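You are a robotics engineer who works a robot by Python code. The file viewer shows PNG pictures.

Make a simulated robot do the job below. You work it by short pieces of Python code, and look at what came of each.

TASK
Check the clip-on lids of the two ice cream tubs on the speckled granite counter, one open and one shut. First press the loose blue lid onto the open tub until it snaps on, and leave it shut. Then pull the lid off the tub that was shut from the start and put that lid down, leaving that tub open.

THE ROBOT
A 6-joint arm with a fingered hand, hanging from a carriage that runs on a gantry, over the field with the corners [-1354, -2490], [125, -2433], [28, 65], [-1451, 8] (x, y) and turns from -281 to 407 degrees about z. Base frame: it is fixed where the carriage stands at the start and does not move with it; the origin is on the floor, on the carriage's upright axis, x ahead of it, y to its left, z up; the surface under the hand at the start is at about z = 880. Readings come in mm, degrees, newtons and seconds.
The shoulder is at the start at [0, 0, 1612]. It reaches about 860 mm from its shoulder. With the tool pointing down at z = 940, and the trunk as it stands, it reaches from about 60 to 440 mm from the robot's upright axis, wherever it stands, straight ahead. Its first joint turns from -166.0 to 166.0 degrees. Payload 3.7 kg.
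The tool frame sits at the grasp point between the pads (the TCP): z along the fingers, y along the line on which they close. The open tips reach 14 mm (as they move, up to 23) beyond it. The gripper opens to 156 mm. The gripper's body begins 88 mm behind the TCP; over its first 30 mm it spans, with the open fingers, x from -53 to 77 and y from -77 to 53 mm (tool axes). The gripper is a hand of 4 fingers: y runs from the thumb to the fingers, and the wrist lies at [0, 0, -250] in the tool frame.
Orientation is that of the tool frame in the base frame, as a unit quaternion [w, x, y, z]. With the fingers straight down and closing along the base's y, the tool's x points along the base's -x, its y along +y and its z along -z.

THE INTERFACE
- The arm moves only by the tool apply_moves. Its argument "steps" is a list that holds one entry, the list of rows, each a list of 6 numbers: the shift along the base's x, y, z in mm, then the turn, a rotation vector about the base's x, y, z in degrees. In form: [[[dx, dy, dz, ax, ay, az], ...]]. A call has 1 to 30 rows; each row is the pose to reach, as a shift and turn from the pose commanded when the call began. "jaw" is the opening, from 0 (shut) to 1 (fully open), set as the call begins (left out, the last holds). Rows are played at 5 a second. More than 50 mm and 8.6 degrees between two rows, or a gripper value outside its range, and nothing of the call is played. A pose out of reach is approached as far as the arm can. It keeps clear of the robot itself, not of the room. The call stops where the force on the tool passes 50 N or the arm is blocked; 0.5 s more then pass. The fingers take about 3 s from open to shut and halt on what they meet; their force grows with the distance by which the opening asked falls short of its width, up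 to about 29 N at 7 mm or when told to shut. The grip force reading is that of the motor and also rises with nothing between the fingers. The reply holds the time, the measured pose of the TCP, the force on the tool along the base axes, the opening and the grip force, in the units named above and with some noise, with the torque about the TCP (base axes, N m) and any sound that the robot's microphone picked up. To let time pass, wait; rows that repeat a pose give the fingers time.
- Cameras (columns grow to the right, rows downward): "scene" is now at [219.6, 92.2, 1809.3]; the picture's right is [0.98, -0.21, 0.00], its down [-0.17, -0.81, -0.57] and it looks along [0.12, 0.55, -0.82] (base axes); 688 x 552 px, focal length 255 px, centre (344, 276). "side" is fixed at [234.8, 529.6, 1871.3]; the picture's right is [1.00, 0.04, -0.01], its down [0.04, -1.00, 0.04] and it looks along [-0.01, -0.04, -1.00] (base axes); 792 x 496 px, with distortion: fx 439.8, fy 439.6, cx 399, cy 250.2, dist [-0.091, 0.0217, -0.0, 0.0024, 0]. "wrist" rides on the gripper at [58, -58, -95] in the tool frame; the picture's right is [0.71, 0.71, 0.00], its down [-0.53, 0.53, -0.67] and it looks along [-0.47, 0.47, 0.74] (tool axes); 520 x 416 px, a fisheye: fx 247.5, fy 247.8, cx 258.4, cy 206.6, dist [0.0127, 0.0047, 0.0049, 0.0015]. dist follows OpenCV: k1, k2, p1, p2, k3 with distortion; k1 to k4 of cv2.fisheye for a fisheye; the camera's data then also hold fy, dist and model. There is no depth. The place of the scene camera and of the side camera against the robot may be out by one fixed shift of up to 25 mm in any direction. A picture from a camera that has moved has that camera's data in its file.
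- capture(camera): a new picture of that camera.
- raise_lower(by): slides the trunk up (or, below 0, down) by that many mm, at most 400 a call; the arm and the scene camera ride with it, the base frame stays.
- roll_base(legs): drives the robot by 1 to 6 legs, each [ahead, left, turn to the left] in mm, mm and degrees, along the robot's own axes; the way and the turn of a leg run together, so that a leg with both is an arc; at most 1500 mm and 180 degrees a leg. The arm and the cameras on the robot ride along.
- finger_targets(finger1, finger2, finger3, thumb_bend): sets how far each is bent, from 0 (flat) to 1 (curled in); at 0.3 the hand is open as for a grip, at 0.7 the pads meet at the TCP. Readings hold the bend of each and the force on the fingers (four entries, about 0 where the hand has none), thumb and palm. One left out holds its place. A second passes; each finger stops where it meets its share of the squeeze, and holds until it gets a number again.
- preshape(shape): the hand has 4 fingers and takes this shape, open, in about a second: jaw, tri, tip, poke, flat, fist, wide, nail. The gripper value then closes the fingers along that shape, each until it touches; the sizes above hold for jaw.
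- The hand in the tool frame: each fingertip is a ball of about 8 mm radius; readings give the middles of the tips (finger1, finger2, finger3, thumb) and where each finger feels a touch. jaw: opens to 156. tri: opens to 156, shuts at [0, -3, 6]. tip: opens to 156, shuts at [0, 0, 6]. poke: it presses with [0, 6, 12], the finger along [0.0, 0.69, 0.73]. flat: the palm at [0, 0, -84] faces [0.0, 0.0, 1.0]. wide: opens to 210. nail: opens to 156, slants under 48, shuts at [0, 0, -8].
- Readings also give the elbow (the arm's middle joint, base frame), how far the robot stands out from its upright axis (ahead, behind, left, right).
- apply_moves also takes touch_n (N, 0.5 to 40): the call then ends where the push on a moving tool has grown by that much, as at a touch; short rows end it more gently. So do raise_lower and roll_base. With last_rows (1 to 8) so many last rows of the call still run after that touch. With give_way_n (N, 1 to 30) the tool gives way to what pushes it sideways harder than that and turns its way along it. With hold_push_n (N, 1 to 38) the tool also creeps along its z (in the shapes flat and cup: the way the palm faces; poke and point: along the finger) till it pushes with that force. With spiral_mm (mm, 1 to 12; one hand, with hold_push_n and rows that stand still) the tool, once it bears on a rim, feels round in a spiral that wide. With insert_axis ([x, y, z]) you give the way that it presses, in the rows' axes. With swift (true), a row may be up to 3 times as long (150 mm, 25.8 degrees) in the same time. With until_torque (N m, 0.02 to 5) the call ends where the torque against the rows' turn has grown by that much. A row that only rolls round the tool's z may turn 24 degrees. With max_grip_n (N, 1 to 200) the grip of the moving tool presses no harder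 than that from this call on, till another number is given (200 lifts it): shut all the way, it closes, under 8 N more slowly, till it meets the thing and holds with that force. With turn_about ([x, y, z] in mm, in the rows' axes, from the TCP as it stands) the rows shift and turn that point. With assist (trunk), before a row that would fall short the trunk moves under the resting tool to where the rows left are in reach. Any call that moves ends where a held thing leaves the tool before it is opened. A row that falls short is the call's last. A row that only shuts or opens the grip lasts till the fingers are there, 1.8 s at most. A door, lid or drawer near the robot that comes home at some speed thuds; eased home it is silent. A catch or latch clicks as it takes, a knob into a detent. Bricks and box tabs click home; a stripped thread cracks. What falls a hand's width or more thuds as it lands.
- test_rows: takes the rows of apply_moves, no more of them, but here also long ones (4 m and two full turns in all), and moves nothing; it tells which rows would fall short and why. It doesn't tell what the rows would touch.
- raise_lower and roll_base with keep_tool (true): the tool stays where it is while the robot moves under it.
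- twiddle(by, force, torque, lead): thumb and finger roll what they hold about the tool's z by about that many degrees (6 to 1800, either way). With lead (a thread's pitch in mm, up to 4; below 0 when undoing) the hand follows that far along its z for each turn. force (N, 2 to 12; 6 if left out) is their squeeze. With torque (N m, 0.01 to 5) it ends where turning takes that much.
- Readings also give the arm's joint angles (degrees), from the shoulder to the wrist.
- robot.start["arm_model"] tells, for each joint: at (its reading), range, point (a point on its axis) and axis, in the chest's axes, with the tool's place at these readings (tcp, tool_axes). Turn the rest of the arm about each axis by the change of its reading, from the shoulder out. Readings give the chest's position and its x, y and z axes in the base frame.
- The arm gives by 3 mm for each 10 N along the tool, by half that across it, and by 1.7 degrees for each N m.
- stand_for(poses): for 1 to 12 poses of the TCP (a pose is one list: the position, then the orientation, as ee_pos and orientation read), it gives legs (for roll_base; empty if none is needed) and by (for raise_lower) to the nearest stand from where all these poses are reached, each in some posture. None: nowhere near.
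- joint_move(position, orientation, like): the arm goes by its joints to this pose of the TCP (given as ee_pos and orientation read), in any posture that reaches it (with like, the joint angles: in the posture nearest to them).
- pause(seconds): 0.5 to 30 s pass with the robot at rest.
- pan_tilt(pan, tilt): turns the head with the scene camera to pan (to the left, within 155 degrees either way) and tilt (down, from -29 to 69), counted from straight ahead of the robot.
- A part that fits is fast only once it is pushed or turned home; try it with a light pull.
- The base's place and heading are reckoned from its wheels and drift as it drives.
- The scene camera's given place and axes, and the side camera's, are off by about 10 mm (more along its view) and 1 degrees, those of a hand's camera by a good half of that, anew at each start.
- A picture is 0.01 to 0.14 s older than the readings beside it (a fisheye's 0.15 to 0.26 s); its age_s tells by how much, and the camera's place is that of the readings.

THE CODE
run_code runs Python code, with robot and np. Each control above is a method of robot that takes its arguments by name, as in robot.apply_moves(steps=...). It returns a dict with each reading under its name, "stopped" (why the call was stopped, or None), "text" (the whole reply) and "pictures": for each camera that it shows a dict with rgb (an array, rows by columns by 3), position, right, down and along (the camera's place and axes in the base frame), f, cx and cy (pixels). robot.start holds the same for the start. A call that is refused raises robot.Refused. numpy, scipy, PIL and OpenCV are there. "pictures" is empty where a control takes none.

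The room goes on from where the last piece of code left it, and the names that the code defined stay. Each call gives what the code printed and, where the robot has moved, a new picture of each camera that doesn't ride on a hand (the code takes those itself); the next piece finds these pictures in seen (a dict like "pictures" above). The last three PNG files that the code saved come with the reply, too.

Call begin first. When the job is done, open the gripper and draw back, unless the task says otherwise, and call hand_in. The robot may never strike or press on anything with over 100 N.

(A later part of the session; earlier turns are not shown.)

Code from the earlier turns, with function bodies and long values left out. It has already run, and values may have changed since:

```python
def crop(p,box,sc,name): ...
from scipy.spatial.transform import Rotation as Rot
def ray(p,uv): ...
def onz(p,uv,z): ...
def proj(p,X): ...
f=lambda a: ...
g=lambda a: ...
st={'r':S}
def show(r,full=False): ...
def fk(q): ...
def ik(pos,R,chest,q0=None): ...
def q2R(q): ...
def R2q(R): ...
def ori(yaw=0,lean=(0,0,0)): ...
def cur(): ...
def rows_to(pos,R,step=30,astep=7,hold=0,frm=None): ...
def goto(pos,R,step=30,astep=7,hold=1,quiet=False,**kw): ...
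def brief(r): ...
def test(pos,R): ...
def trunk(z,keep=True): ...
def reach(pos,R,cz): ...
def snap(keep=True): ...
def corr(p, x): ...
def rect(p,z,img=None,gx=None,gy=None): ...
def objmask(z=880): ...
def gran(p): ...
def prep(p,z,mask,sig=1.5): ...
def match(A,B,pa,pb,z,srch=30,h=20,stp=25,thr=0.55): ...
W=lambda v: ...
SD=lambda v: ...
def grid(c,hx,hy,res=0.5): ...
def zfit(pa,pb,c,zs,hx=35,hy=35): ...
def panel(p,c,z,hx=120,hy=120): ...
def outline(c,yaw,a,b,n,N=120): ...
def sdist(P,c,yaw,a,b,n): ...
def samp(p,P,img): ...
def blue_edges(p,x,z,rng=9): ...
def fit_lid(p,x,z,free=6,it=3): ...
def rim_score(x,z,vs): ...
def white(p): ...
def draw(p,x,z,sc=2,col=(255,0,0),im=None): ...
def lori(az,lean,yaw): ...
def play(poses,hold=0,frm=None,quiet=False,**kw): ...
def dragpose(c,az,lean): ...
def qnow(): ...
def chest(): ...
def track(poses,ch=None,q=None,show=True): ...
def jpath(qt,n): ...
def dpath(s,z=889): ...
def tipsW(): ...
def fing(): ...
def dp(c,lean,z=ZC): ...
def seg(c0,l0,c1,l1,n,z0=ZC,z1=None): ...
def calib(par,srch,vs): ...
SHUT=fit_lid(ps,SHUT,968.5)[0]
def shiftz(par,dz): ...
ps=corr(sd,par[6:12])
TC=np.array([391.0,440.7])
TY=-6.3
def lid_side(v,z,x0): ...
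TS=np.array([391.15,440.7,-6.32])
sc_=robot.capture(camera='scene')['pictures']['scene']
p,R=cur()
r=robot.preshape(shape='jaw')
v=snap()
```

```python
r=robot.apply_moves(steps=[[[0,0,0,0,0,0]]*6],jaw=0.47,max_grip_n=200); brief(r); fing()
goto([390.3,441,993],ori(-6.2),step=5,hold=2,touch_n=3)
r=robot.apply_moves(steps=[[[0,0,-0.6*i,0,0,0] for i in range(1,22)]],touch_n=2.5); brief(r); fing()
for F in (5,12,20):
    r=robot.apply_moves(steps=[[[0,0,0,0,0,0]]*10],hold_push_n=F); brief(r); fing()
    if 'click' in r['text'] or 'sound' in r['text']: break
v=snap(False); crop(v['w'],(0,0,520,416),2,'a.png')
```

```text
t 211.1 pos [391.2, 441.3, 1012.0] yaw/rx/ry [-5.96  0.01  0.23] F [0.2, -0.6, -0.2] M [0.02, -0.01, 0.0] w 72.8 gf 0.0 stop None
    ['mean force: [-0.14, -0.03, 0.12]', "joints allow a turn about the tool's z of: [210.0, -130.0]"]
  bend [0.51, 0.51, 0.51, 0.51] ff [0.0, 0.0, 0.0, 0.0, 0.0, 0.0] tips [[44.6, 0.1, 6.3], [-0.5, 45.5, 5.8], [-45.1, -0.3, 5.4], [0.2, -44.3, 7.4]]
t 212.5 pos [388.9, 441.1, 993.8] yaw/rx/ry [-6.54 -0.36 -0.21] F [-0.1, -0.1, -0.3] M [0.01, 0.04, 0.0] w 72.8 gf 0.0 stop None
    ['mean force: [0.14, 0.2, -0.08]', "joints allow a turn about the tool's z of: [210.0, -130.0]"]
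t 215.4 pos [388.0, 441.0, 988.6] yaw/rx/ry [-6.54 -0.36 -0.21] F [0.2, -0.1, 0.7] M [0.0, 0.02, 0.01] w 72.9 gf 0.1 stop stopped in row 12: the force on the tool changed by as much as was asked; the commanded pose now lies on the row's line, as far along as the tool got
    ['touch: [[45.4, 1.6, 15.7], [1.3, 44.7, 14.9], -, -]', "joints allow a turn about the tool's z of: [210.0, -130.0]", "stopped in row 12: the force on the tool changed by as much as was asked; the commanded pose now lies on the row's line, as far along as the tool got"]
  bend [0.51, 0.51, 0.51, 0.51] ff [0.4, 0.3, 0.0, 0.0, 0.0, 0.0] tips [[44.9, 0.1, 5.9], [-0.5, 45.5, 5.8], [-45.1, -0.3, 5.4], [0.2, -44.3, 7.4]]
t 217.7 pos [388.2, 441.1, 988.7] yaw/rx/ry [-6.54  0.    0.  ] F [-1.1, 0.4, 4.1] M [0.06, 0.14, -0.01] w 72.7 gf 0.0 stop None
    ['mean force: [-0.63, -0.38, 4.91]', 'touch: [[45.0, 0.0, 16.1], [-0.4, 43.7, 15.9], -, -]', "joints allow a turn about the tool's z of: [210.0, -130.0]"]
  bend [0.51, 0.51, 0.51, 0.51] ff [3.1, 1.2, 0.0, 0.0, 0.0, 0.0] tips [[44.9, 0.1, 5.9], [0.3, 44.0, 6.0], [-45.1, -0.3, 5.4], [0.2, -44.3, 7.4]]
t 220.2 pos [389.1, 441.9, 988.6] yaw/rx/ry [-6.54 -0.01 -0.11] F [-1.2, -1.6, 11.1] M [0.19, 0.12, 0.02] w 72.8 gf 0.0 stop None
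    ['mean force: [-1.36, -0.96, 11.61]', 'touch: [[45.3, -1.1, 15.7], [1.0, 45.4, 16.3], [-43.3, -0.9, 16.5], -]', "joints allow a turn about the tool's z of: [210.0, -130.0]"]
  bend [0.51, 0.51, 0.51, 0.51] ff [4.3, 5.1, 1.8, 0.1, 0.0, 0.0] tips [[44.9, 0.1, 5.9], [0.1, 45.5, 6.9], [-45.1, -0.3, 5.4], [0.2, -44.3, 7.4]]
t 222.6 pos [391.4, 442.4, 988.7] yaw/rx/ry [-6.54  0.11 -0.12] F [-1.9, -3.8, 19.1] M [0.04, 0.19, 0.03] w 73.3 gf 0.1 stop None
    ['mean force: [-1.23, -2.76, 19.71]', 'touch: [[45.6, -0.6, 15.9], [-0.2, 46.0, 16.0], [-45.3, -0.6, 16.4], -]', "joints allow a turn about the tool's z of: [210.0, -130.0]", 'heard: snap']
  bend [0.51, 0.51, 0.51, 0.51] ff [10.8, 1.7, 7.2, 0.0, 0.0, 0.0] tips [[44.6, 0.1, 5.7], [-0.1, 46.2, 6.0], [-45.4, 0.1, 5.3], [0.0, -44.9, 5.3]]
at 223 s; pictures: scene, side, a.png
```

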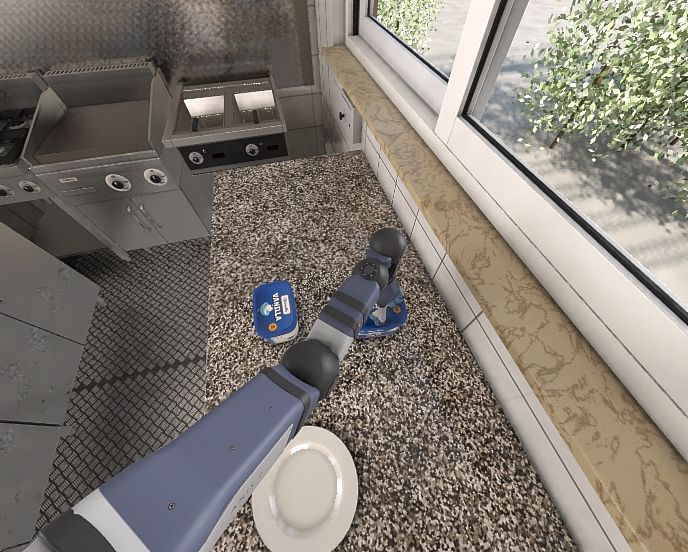

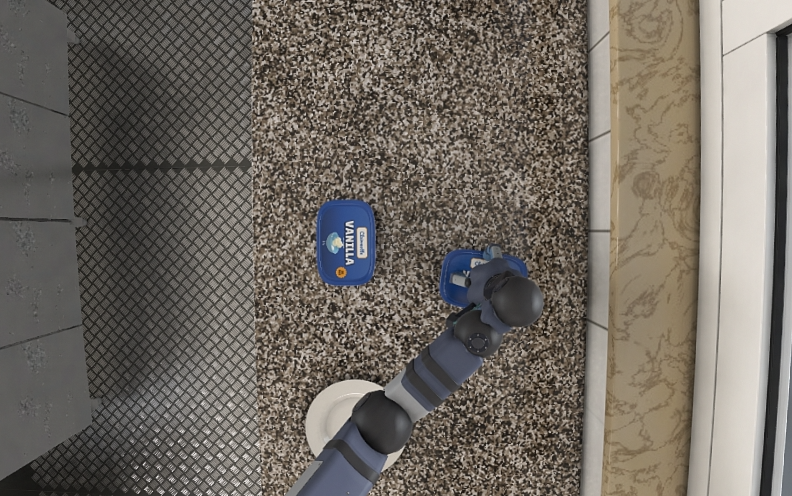

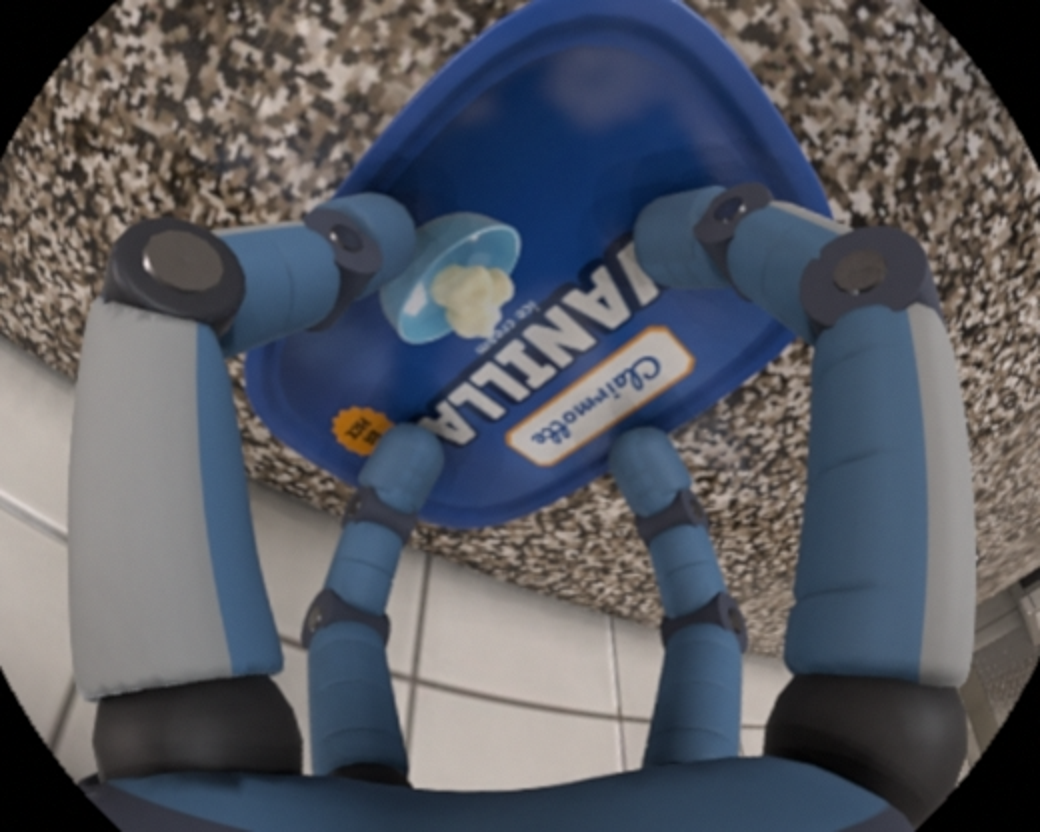

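```python
r=robot.apply_moves(steps=[[[0,0,0,0,0,0]]*10],hold_push_n=28); brief(r); fing()
r=robot.apply_moves(steps=[[[0,0,3*i,0,0,0] for i in range(1,6)]+[[0,0,25,0,0,0],[0,0,35,0,0,0],[0,0,35,0,0,0]]]); brief(r)
r=robot.apply_moves(steps=[[[0,0,0,0,0,0]]*5],jaw=1.0); brief(r)
trunk(1490,keep=False)
for P in ([250,470,1040],[113,508,1040],[113,508,967]): print(reach(P,ori(-88),1490))
goto([300,400,1035],ori(-6),step=20,hold=2)
v=snap(); crop(v['w'],(0,0,520,416),2,'a.png'); print(qnow())
```

```text
t 225.2 pos [391.6, 443.8, 988.6] yaw/rx/ry [-6.31  0.22 -0.24] F [-2.9, -3.7, 27.8] M [0.09, 0.15, 0.16] w 73.2 gf 0.1 stop None
    ['mean force: [-1.77, -3.79, 27.23]', 'touch: [[45.2, 0.0, 15.3], [-0.1, 45.4, 15.4], [-43.4, 0.0, 14.9], [0.9, -46.8, 14.4]]', "joints allow a turn about the tool's z of: [210.0, -130.0]"]
  bend [0.51, 0.51, 0.51, 0.51] ff [11.5, 5.8, 7.9, 0.0, 3.0, 0.1] tips [[44.8, -0.4, 6.1], [0.6, 45.4, 6.3], [-44.9, -0.9, 5.5], [-0.6, -43.3, 6.0]]
t 227.0 pos [388.1, 440.0, 1011.4] yaw/rx/ry [-6.42 -0.36 -0.21] F [-0.7, 0.0, -0.2] M [0.02, 0.0, -0.04] w 73.1 gf 0.1 stop None
    ["joints allow a turn about the tool's z of: [210.0, -130.0]"]
t 229.6 pos [388.2, 440.1, 1011.0] yaw/rx/ry [-6.42 -0.36 -0.21] F [-0.2, 0.5, 0.2] M [-0.01, -0.02, -0.01] w 155.8 gf 0.1 stop None
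    ['mean force: [-0.16, 0.04, 0.0]', "joints allow a turn about the tool's z of: [210.0, -130.0]"]
t 230.9 pos [387.3, 439.3, 1067.2] yaw/rx/ry [-6.42 -0.36 -0.21] F [0.3, 0.6, -0.1] M [-0.02, -0.01, -0.01] w 155.8 gf 0.0 stop None
chest [26.1, 61.8, 1491.8] [-46.3, 43.9, 0.0, 63.7, -1.0, -107.8, -36.3]
(array([ -61.07,   31.42,   81.63,    0.01, -113.04,   59.06]), np.float64(0.0))
(array([ -78.82,   29.46,   85.13,    0.01, -114.59,   76.81]), np.float64(0.0))
(array([ -78.82,   27.13,   73.27,    0.01, -100.39,   76.81]), np.float64(0.0))
t 232.5 pos [309.1, 405.8, 1040.2] yaw/rx/ry [-5.96  0.34 -0.13] F [0.4, -0.8, 0.5] M [0.01, -0.02, 0.02] w 155.8 gf 0.0 stop None
    ['out of reach, approached as far as the arm can: row 6 (row 6: joint 5 at its end (1 is at the shoulder); short by 9.0 mm and 0.0 degrees)', "joints allow a turn about the tool's z of: [200.0, -140.0]"]
[ -50.5   27.8   87.7    0.4 -115.2  -33.9]
at 233 s; pictures: scene, side, a.png
```

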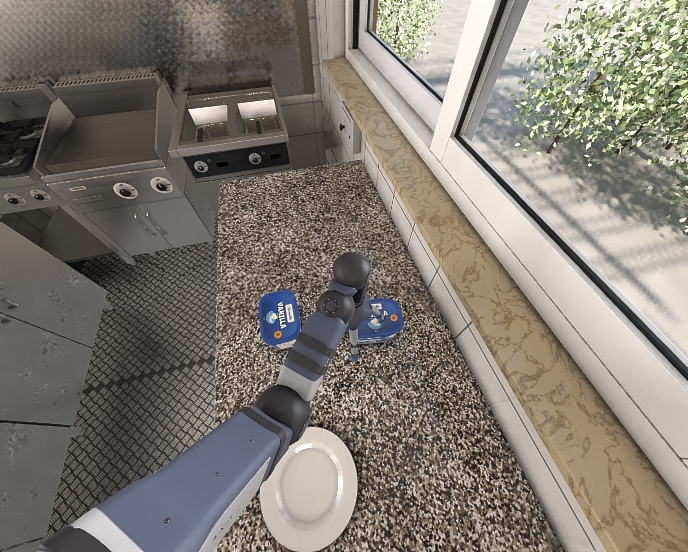

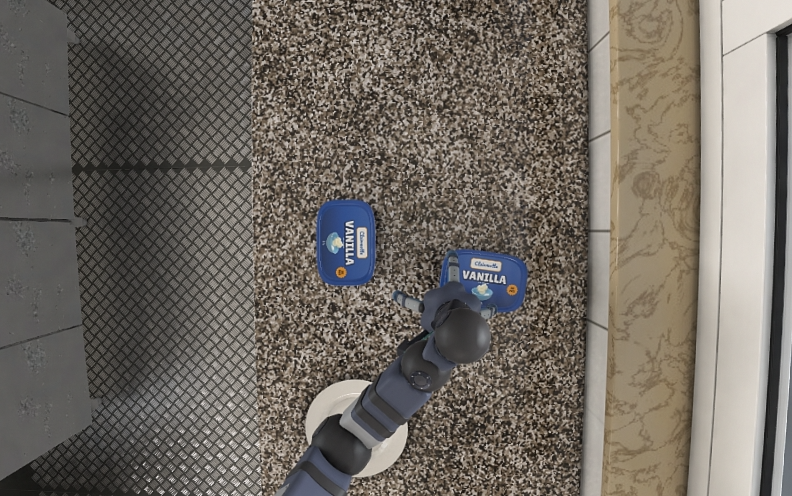

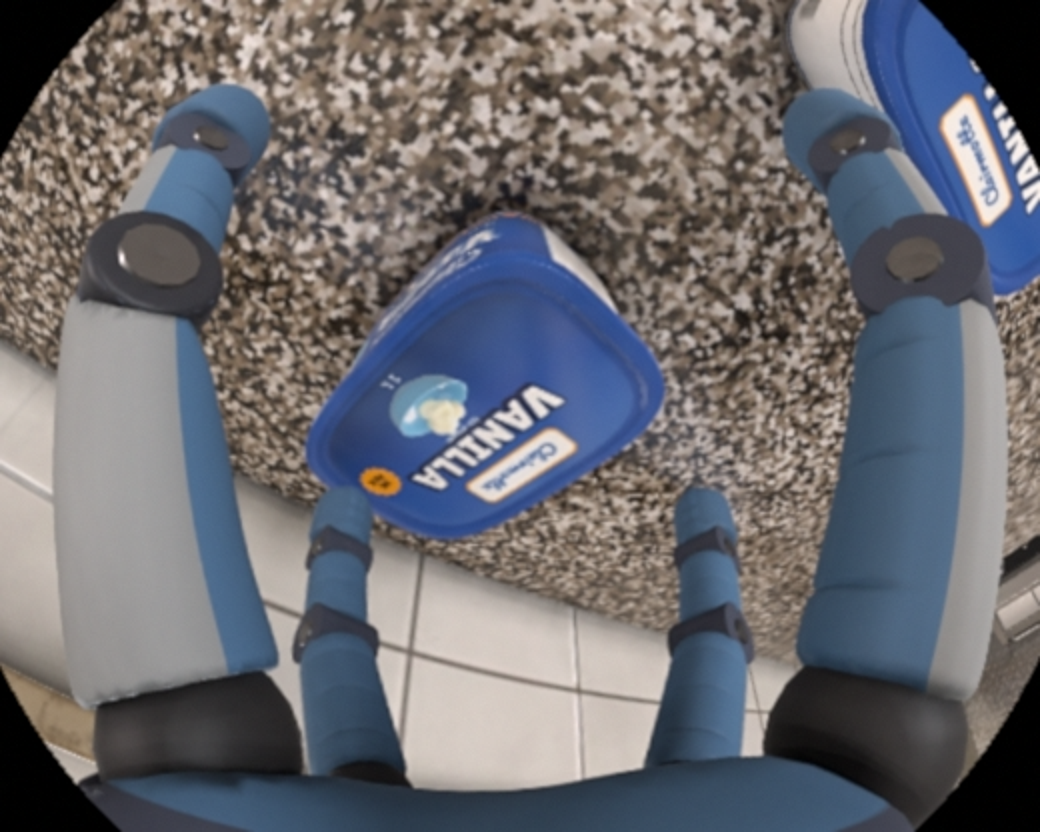

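```python
print(fit_lid(SD(v),np.r_[TC,TY,86.6,59.8,3.85],970.5,free=3))
p0,_=cur()
play([(p0+(np.array([113.2,508.5,1028])-p0)*i/14+np.array([10,25,0])*4*(i/14)*(1-i/14),ori(-6-81.9*i/14)) for i in range(1,15)],hold=2)
goto([113.2,508.5,1028],ori(-87.9),hold=2); print(qnow())
r=robot.preshape(shape='wide'); r=robot.pause(seconds=0.6); st['r']=r
v=snap()
for z in (969,971,973): print(z,fit_lid(W(v),SHUT,z,free=6))
print(fit_lid(ps,SHUT,970.5,free=6))
crop(v['w'],(0,0,520,416),2,'a.png')
```

```text
(array([391.93, 441.3 ,  -5.95,  86.6 ,  59.8 ,   3.85]), 85, 0.13)
t 236.3 pos [111.0, 507.3, 1024.4] yaw/rx/ry [-88.22  -0.24   0.08] F [0.0, -0.4, 0.0] M [0.01, -0.02, 0.01] w 155.8 gf 0.1 stop None
    ['mean force: [-0.1, 0.12, 0.54]', "joints allow a turn about the tool's z of: [90.0, -250.0]"]
t 237.1 pos [114.6, 509.0, 1028.3] yaw/rx/ry [-87.57   0.32   0.17] F [0.3, 0.9, -0.1] M [-0.01, 0.0, -0.03] w 155.8 gf 0.0 stop None
    ['mean force: [-0.1, -0.07, 0.44]', "joints allow a turn about the tool's z of: [90.0, -250.0]"]
[ -78.8   28.9   83.2    0.6 -111.8   75.7]
969 (array([114.29, 507.15,  92.11,  87.96,  60.37,   3.91]), 111, 0.14)
971 (array([113.59, 507.8 ,  92.11,  86.81,  59.58,   3.91]), 111, 0.14)
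973 (array([112.9 , 508.45,  92.11,  85.66,  58.79,   3.91]), 111, 0.13)
(array([112.83, 508.67,  92.11,  86.75,  59.91,   3.83]), 120, 0.1)
at 239 s; pictures: scene, side, a.png
```

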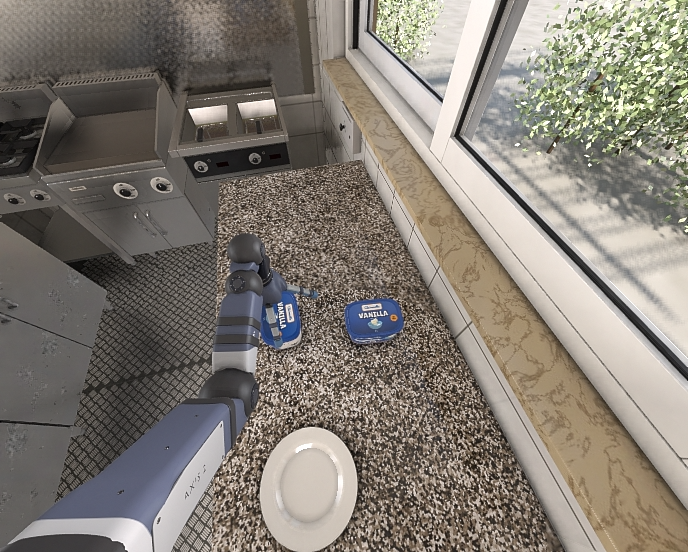

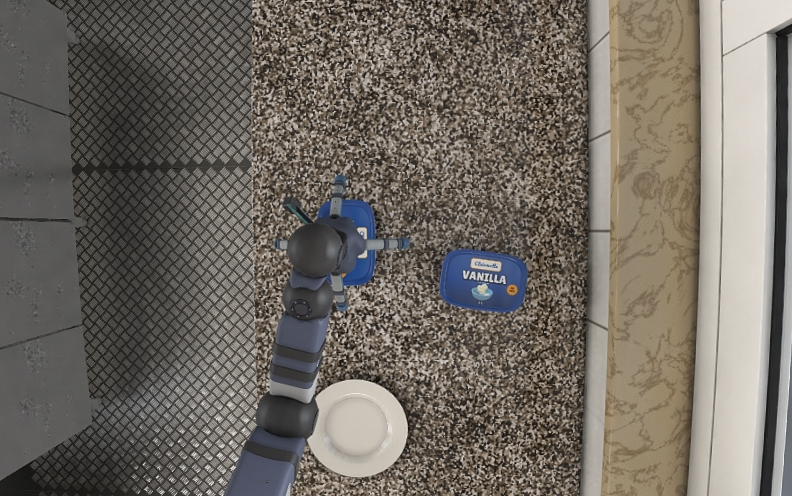

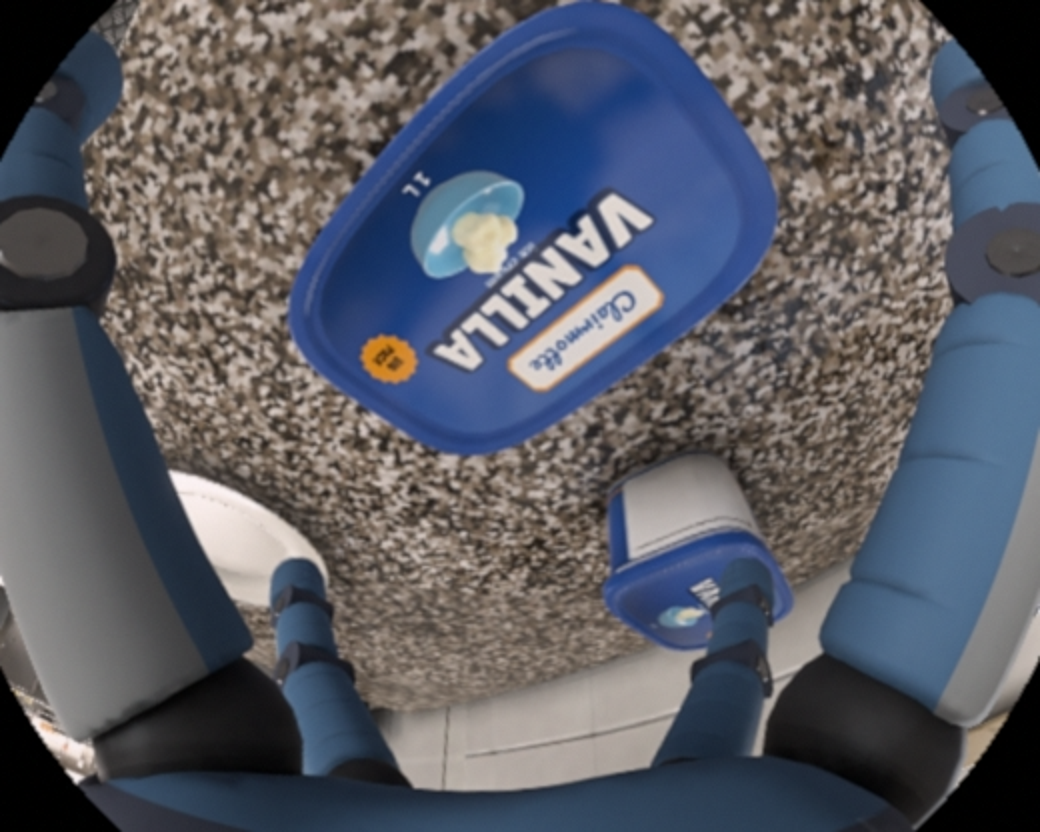

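```python
C2=np.array([113.2,508.3]); Y2=-87.9
goto([*C2,985],ori(Y2),step=8,hold=1,touch_n=4)
r=robot.finger_targets(finger1=0.14,finger3=0.14,finger2=0.32,thumb_bend=0.32); brief(r)
goto([*C2,967.5],ori(Y2),step=3,hold=2,touch_n=3); fing()
goto([*C2,967.5],ori(Y2),step=3,hold=2); fing()
r=robot.pause(seconds=1); brief(r)
r=robot.apply_moves(steps=[[[0,0,0,0,0,0]]*10],jaw=0.3,max_grip_n=15); brief(r); fing(); print(tipsW())
v=snap(False); crop(v['w'],(0,0,520,416),2,'a.png')
```

```text
t 241.3 pos [115.6, 508.5, 985.5] yaw/rx/ry [-87.73   0.17  -0.16] F [0.1, 0.0, -0.2] M [0.0, 0.03, -0.01] w 210.2 gf 0.1 stop None
    ["joints allow a turn about the tool's z of: [90.0, -250.0]"]
t 242.6 pos [115.5, 508.5, 985.6] yaw/rx/ry [-87.89   0.17  -0.32] F [0.4, -0.5, -0.4] M [-0.02, 0.0, 0.03] w 120.8 gf 0.1 stop None
    ['mean force: [0.07, -0.25, 0.04]']
t 244.5 pos [113.2, 508.5, 967.4] yaw/rx/ry [-87.89  -0.4   -0.09] F [-0.5, 0.7, 0.1] M [-0.02, 0.0, 0.02] w 118.8 gf 0.1 stop None
    ['mean force: [-0.26, -0.08, 0.16]', "joints allow a turn about the tool's z of: [90.0, -250.0]"]
  bend [0.14, 0.32, 0.14, 0.32] ff [0.0, 0.1, 0.0, 0.0, 0.0, 0.0] tips [[105.1, 0.6, -4.1], [0.7, 82.0, 5.3], [-104.6, -0.2, -4.4], [0.2, -80.9, 6.5]]
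t 245.3 pos [111.8, 509.8, 967.4] yaw/rx/ry [-87.81   0.24   0.41] F [0.7, -0.1, 0.1] M [0.01, 0.05, -0.03] w 118.8 gf 0.0 stop None
    ['mean force: [0.48, -0.05, -0.12]', "joints allow a turn about the tool's z of: [100.0, -250.0]"]
  bend [0.14, 0.32, 0.14, 0.32] ff [0.0, 0.0, 0.0, 0.1, 0.0, 0.0] tips [[105.1, 0.6, -4.1], [0.7, 82.0, 5.3], [-104.6, -0.2, -4.4], [0.2, -80.9, 6.5]]
t 246.3 pos [111.8, 510.0, 967.5] yaw/rx/ry [-87.89   0.16   0.33] F [-0.1, -0.7, 0.7] M [-0.01, 0.0, 0.02] w 118.8 gf 0.1 stop None
    ['mean force: [-0.13, 0.11, -0.1]']
t 249.5 pos [112.3, 510.0, 967.7] yaw/rx/ry [-88.05   0.15   0.49] F [1.9, -0.2, 0.5] M [-0.04, 0.14, -0.01] w 142.7 gf 15.2 stop None
    ['mean force: [1.46, 0.17, 0.12]', 'touch: [[86.6, -1.0, -5.2], [0.0, 60.2, 2.8], [-88.1, -0.9, -5.8], [0.6, -60.4, 4.6]]', "joints allow a turn about the tool's z of: [100.0, -250.0]"]
  bend [0.24, 0.41, 0.23, 0.37] ff [16.0, 15.5, 16.1, 0.0, 10.6, 0.1] tips [[93.4, -1.6, 2.3], [0.3, 64.7, 6.1], [-93.7, -1.3, 1.0], [0.5, -65.3, 6.6]]
[[107.51 603.3  965.69]
 [176.9  512.51 961.06]
 [114.17 416.31 966.43]
 [ 46.97 508.3  961.65]]
at 250 s; pictures: scene, side, a.png
```

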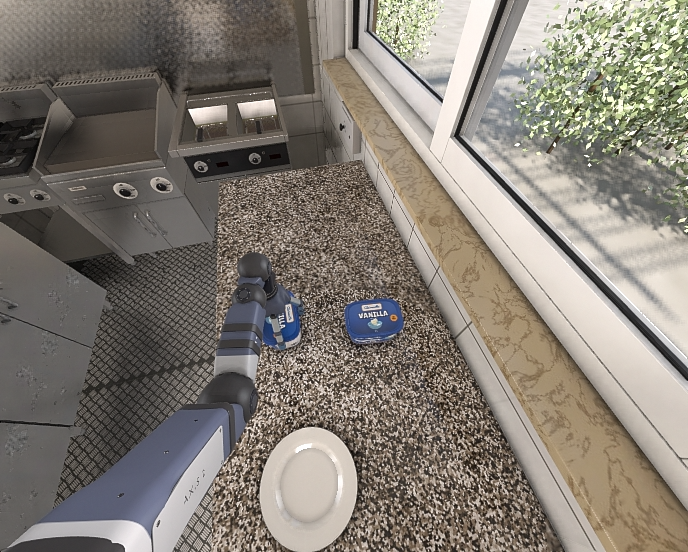

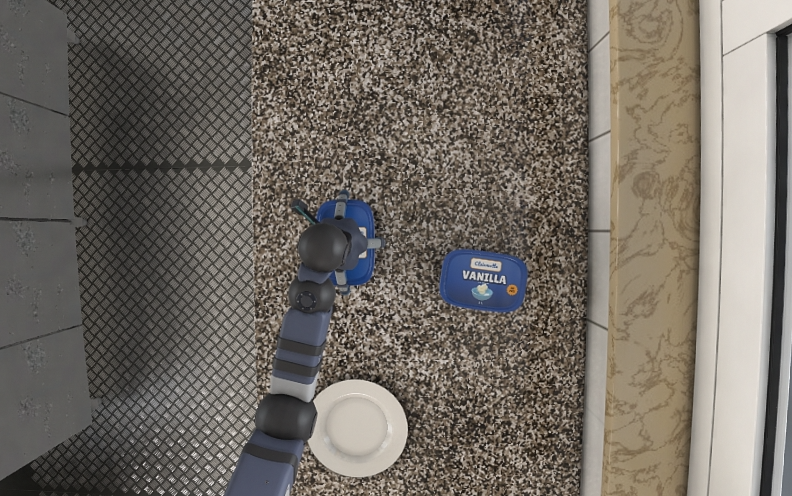

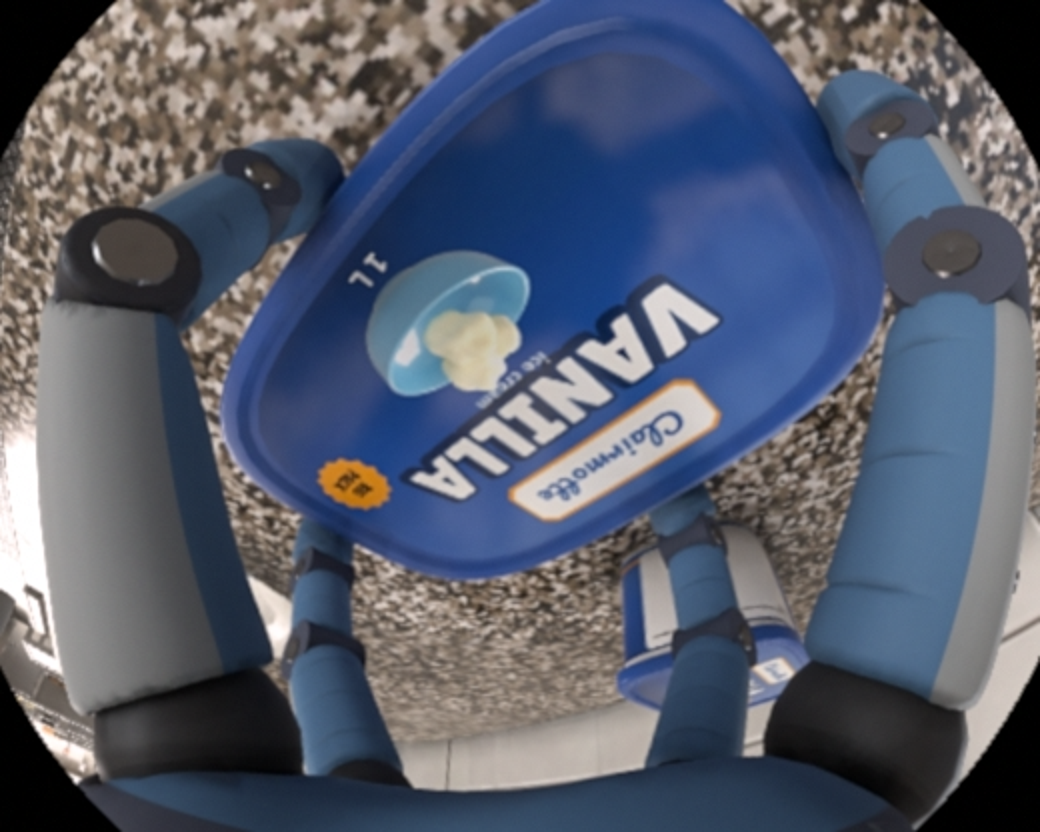

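```python
def line(r):
    st['r']=r
    g=lambda k:[l.split(': ',1)[1] for l in r['text'].split('\n') if l.startswith(k)]
    R=q2R(r['orientation']); e=np.degrees(Rot.from_matrix(R@ori(Y2).T).as_rotvec())
    print(r['ee_pos'],e,'F',g('mean force') or r['contact_force'],'M',r['moment'],'ff',r['finger forces'],g('heard'),r['stopped'] or '')
for i in range(9):
    r=robot.apply_moves(steps=[[[0,0,1.2,0,0,0]]*5]); line(r)
    if 'heard' in r['text']: break
fing()
v=snap(False); crop(v['w'],(0,0,520,416),2,'a.png')
sc_=robot.capture(camera='scene')['pictures']['scene']; crop(sc_,(230,270,340,370),8,'b.png')
```

```text
[112.4, 506.5, 967.6] [ 0.15  0.49 -0.16] F ['[0.63, 0.5, 0.08]'] M [-0.03, 0.12, -0.02] ff [15.8, 15.8, 16.4, 0.1, 11.5, 0.1] [] 
[109.5, 505.3, 968.4] [ 0.24  0.41 -0.16] F ['[-0.12, -0.27, -2.01]'] M [-0.05, 0.05, -0.04] ff [15.4, 15.7, 16.4, 0.0, 11.7, 0.1] [] 
[109.8, 505.9, 968.4] [0.16 0.33 0.17] F ['[-0.03, 0.21, -3.27]'] M [0.0, 0.0, -0.02] ff [15.4, 15.6, 16.5, 0.0, 11.6, 0.0] [] 
[111.6, 505.9, 969.1] [0.16 0.33 0.17] F ['[0.08, 0.07, -5.74]'] M [-0.02, 0.0, -0.04] ff [15.0, 15.8, 16.6, 0.0, 11.5, 0.0] [] 
[111.6, 505.8, 969.1] [0.16 0.33 0.17] F ['[-0.02, -0.25, -5.76]'] M [-0.02, -0.02, 0.01] ff [14.8, 15.8, 16.4, 0.0, 11.7, 0.0] [] 
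[111.5, 508.0, 972.5] [0.16 0.33 0.17] F ['[-0.14, -0.05, -5.77]'] M [0.05, -0.01, 0.03] ff [15.0, 15.5, 16.4, 0.0, 12.1, 0.0] [] 
[110.7, 507.2, 972.2] [0.16 0.33 0.17] F ['[0.03, 0.13, -5.79]'] M [0.02, 0.05, -0.01] ff [15.0, 15.6, 16.5, 0.1, 12.0, 0.0] [] 
[109.8, 507.1, 973.6] [0.16 0.33 0.17] F ['[0.31, 0.1, -5.57]'] M [0.0, -0.04, 0.03] ff [14.9, 15.9, 16.3, 0.1, 11.7, 0.1] [] 
[111.0, 508.2, 976.3] [0.16 0.33 0.17] F ['[-0.23, 0.37, -5.31]'] M [0.01, -0.04, 0.04] ff [15.0, 15.9, 16.4, 0.0, 11.6, 0.1] [] 
  bend [0.24, 0.41, 0.23, 0.37] ff [15.0, 15.9, 16.4, 0.0, 11.6, 0.1] tips [[92.6, -1.1, 2.0], [0.3, 64.7, 6.1], [-94.7, -0.4, 0.7], [0.5, -65.3, 6.6]]
at 261 s; pictures: scene, side, a.png, b.png
```

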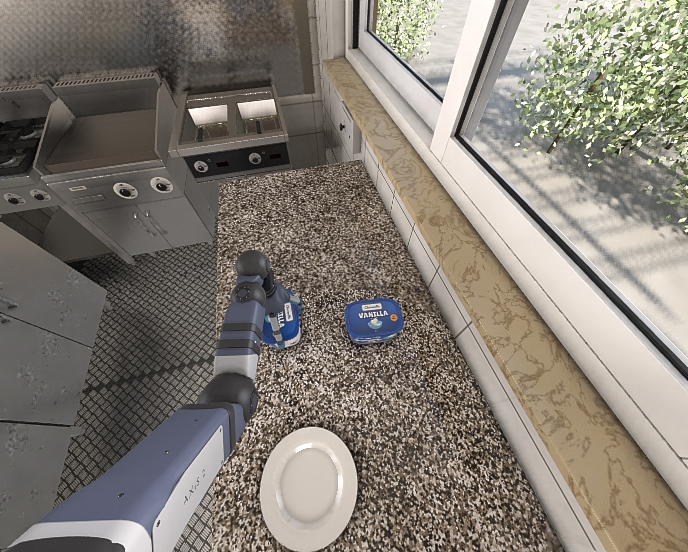

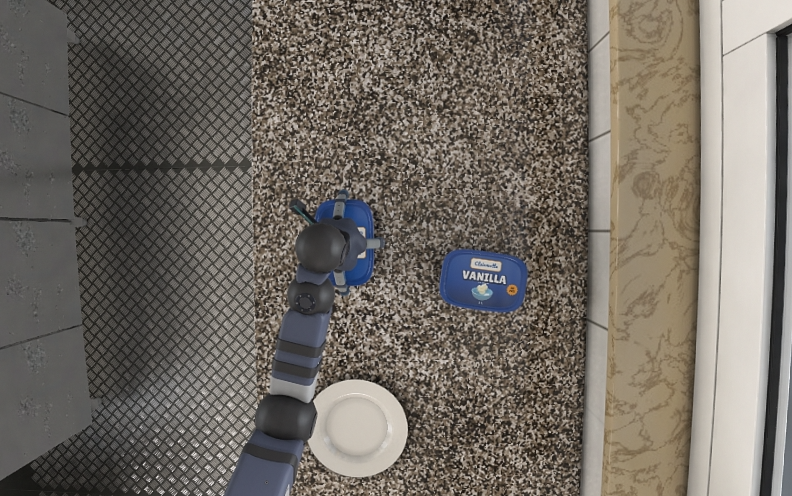

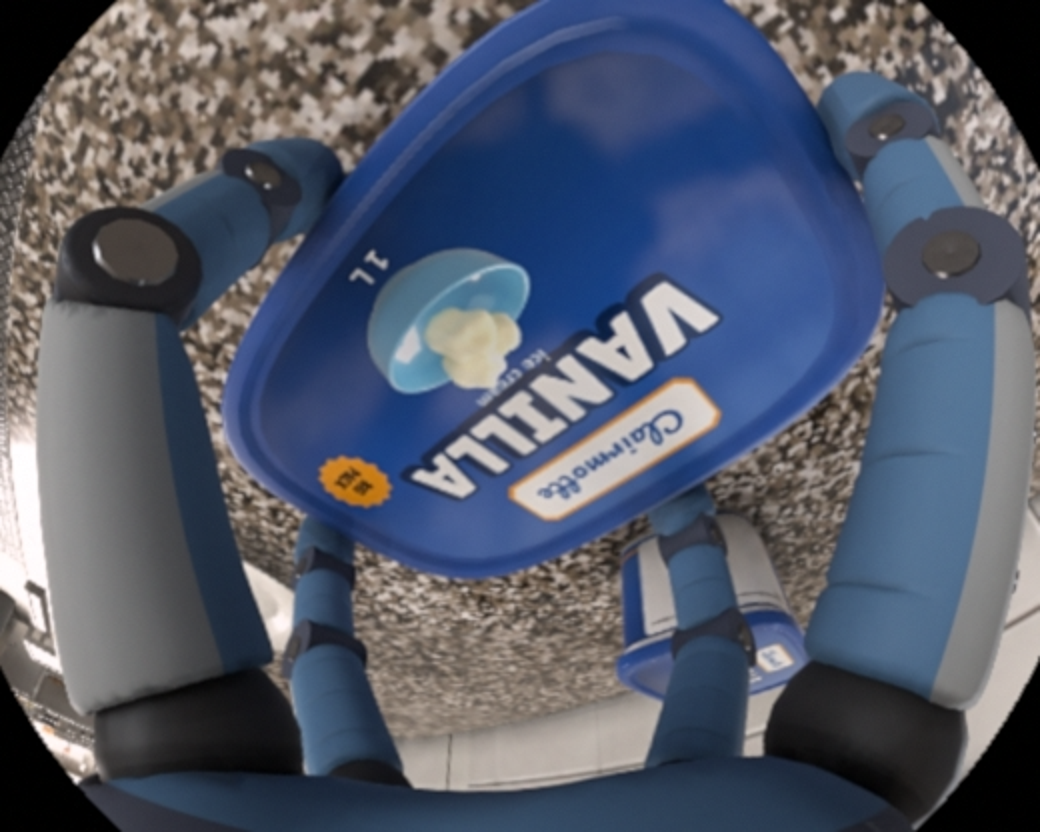

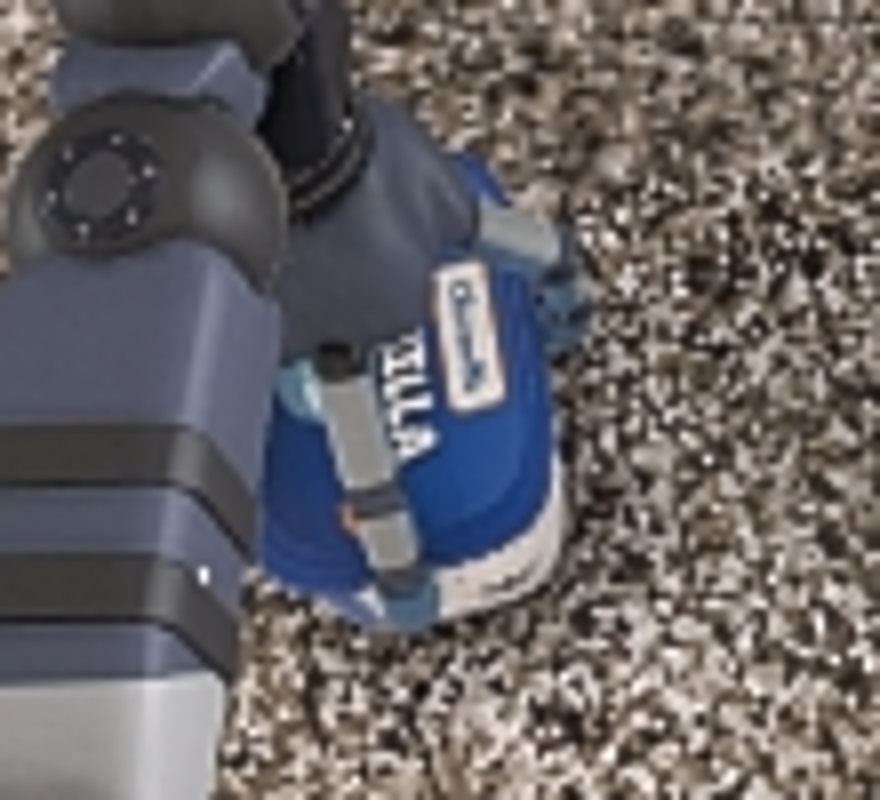

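```python
r=robot.apply_moves(steps=[[[0.2*i,0,-1.0*i,0,0,0] for i in range(1,10)]+[[1.8,0,-9,0,0,0]]*3]); line(r)
r=robot.apply_moves(steps=[[[0,0,-1.5,0,0,0]]*5]); line(r)
# finger joints from the hubs seen in the wrist picture (tool frame)
p,R=cur(); pw=W(snap(False))
ct=dict(pw); ct['position']=R.T@(pw['position']-p)
for k in('right','down','along'): ct[k]=R.T@pw[k]
print(ct['position'])
def onplane(uv,axis,val):
    r_=ray(ct,np.array(uv)/2-.25); o=ct['position']; return o+r_*((val-o[axis])/r_[:,axis])[:,None]
for nm,uv in dict(r86=[[207,137],[150,255]],r65=[[260,172],[135,250]],r45=[[343,237],[182,258]],r33=[[395,268],[232,277]]).items():
    print('thumb',nm,onplane(uv,0,10).tolist())
for nm,uv in dict(r93=[[887,124],[952,252]],r86=[[845,142],[910,260]],r45=[[730,207],[860,270]],r33=[[685,238],[817,286]]).items():
    print('f1',nm,onplane(uv,1,-10).round(1).tolist())
```

```text
[113.1, 506.9, 968.8] [0.16 0.33 0.17] F ['[0.02, -0.04, -5.69]'] M [-0.03, -0.03, -0.03] ff [14.9, 15.6, 16.5, 0.0, 12.0, 0.0] [] 
[113.8, 507.7, 968.1] [0.32 0.33 0.01] F ['[0.68, -0.56, -3.13]'] M [-0.03, 0.1, 0.04] ff [14.7, 15.5, 16.9, 0.0, 11.2, 0.1] [] 
[ 50.5  -52.21 -92.94]
thumb r86 [[10.0, -81.5205888059418, -19.989845222062186], [10.0, -70.11252649401254, -49.33514408539805]]
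thumb r65 [[10.0, -70.6608117897873, -18.721269530887284], [10.0, -71.82286867620655, -50.1451607348944]]
thumb r45 [[10.0, -52.72866461343065, -19.161076341236168], [10.0, -67.16192243210762, -46.50024776848711]]
thumb r33 [[10.0, -42.317462933877934, -16.556257555960784], [9.999999999999993, -60.93734385409147, -43.89088736776526]]
f1 r93 [[88.5, -10.0, -22.1], [74.7, -10.0, -52.2]]
f1 r86 [[81.4, -10.0, -18.9], [70.5, -10.0, -49.2]]
f1 r45 [[58.8, -10.0, -13.3], [65.2, -10.0, -45.6]]
f1 r33 [[49.0, -10.0, -12.4], [59.7, -10.0, -43.4]]
at 265 s; pictures: scene, side
```

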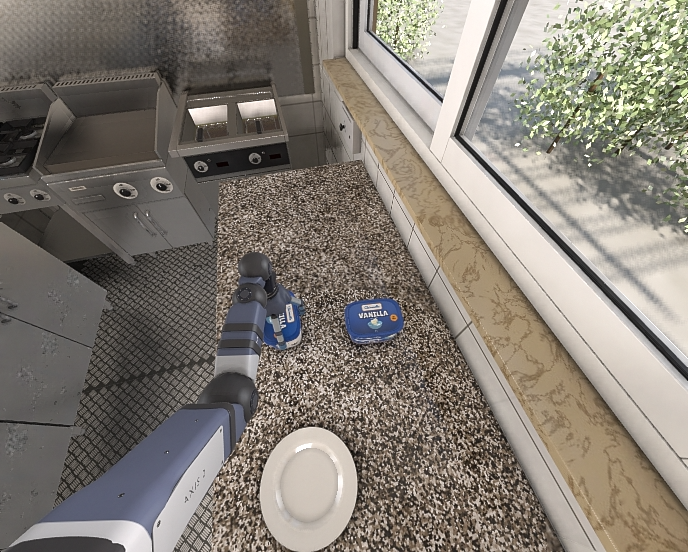

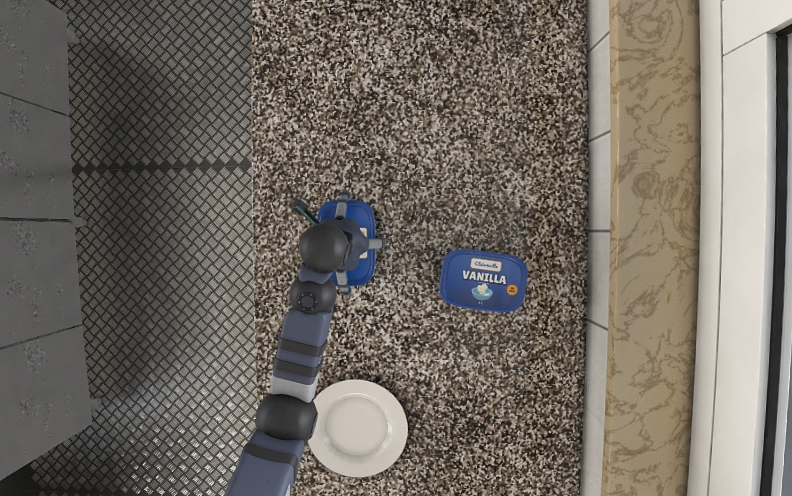

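```python
r=robot.apply_moves(steps=[[[0,0,-1.0,0,0,0]]*5],max_grip_n=24); line(r); fing()
r=robot.apply_moves(steps=[[[0,0,0,0,0,0]]*6],hold_push_n=5); line(r)
for i in range(6):
    r=robot.apply_moves(steps=[[[0,0,0,-0.25*k,0,0] for k in range(1,5)]+[[0,0,0,-1,0,0]]*2],hold_push_n=5); line(r)
    if 'heard' in r['text'] or r['stopped']: break
fing(); print(qnow())
v=snap(False); crop(v['w'],(0,0,520,416),2,'a.png')
sc_=robot.capture(camera='scene')['pictures']['scene']; crop(sc_,(230,270,340,370),8,'b.png')
```

```text
[113.4, 507.8, 967.8] [0.24 0.41 0.01] F ['[1.7, -0.69, -0.07]'] M [-0.07, 0.13, 0.0] ff [23.5, 23.5, 24.9, 0.1, 18.8, 0.0] [] 
  bend [0.25, 0.42, 0.24, 0.37] ff [23.5, 23.5, 24.9, 0.1, 18.8, 0.0] tips [[92.2, -1.3, 1.8], [-0.2, 62.9, 6.4], [-94.2, -0.9, 1.5], [0.5, -64.0, 6.8]]
[113.7, 507.7, 967.8] [-0.01  0.49  0.01] F ['[1.07, -0.03, -0.73]'] M [-0.09, 0.17, 0.01] ff [23.8, 23.4, 24.5, 0.0, 19.2, 0.1] [] 
[113.6, 507.9, 967.9] [-0.33  0.32 -0.07] F ['[0.43, 0.47, -0.47]'] M [0.18, 0.21, -0.03] ff [23.8, 23.5, 24.4, 0.0, 19.2, 0.0] [] 
[113.3, 508.6, 967.9] [-1.06  0.55  0.01] F ['[0.4, 0.85, -0.74]'] M [0.26, 0.12, -0.02] ff [24.2, 23.3, 24.1, 0.1, 19.6, 0.1] [] 
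[112.3, 508.5, 969.0] [-1.79  0.45 -0.32] F ['[-0.21, 1.32, -0.75]'] M [0.42, 0.14, 0.0] ff [23.8, 22.7, 24.5, 0.0, 19.6, 0.0] [] 
[113.3, 508.1, 969.4] [-2.84  0.19 -0.4 ] F ['[-0.88, 1.55, 0.45]'] M [0.48, 0.15, 0.01] ff [24.2, 22.9, 24.0, 0.0, 20.2, 0.0] [] 
[112.4, 509.3, 970.0] [-4.06  0.41 -0.23] F ['[-0.15, 1.7, 0.7]'] M [0.61, 0.18, -0.04] ff [23.9, 22.7, 24.4, 0.0, 20.3, 0.0] [] 
[114.3, 510.3, 971.4] [-4.63  0.32 -0.4 ] F ['[-0.29, 2.69, -0.52]'] M [0.55, 0.14, -0.07] ff [24.9, 23.5, 23.4, 0.0, 20.8, 0.0] [] 
  bend [0.25, 0.42, 0.24, 0.37] ff [24.9, 23.5, 23.4, 0.0, 20.8, 0.0] tips [[92.2, -1.3, 1.8], [-0.2, 62.9, 6.4], [-93.9, 0.5, 2.4], [-0.2, -64.5, 6.3]]
[ -78.9   31.6   66.    -2.8 -102.3   79.9]
at 277 s; pictures: scene, side, a.png, b.png
```

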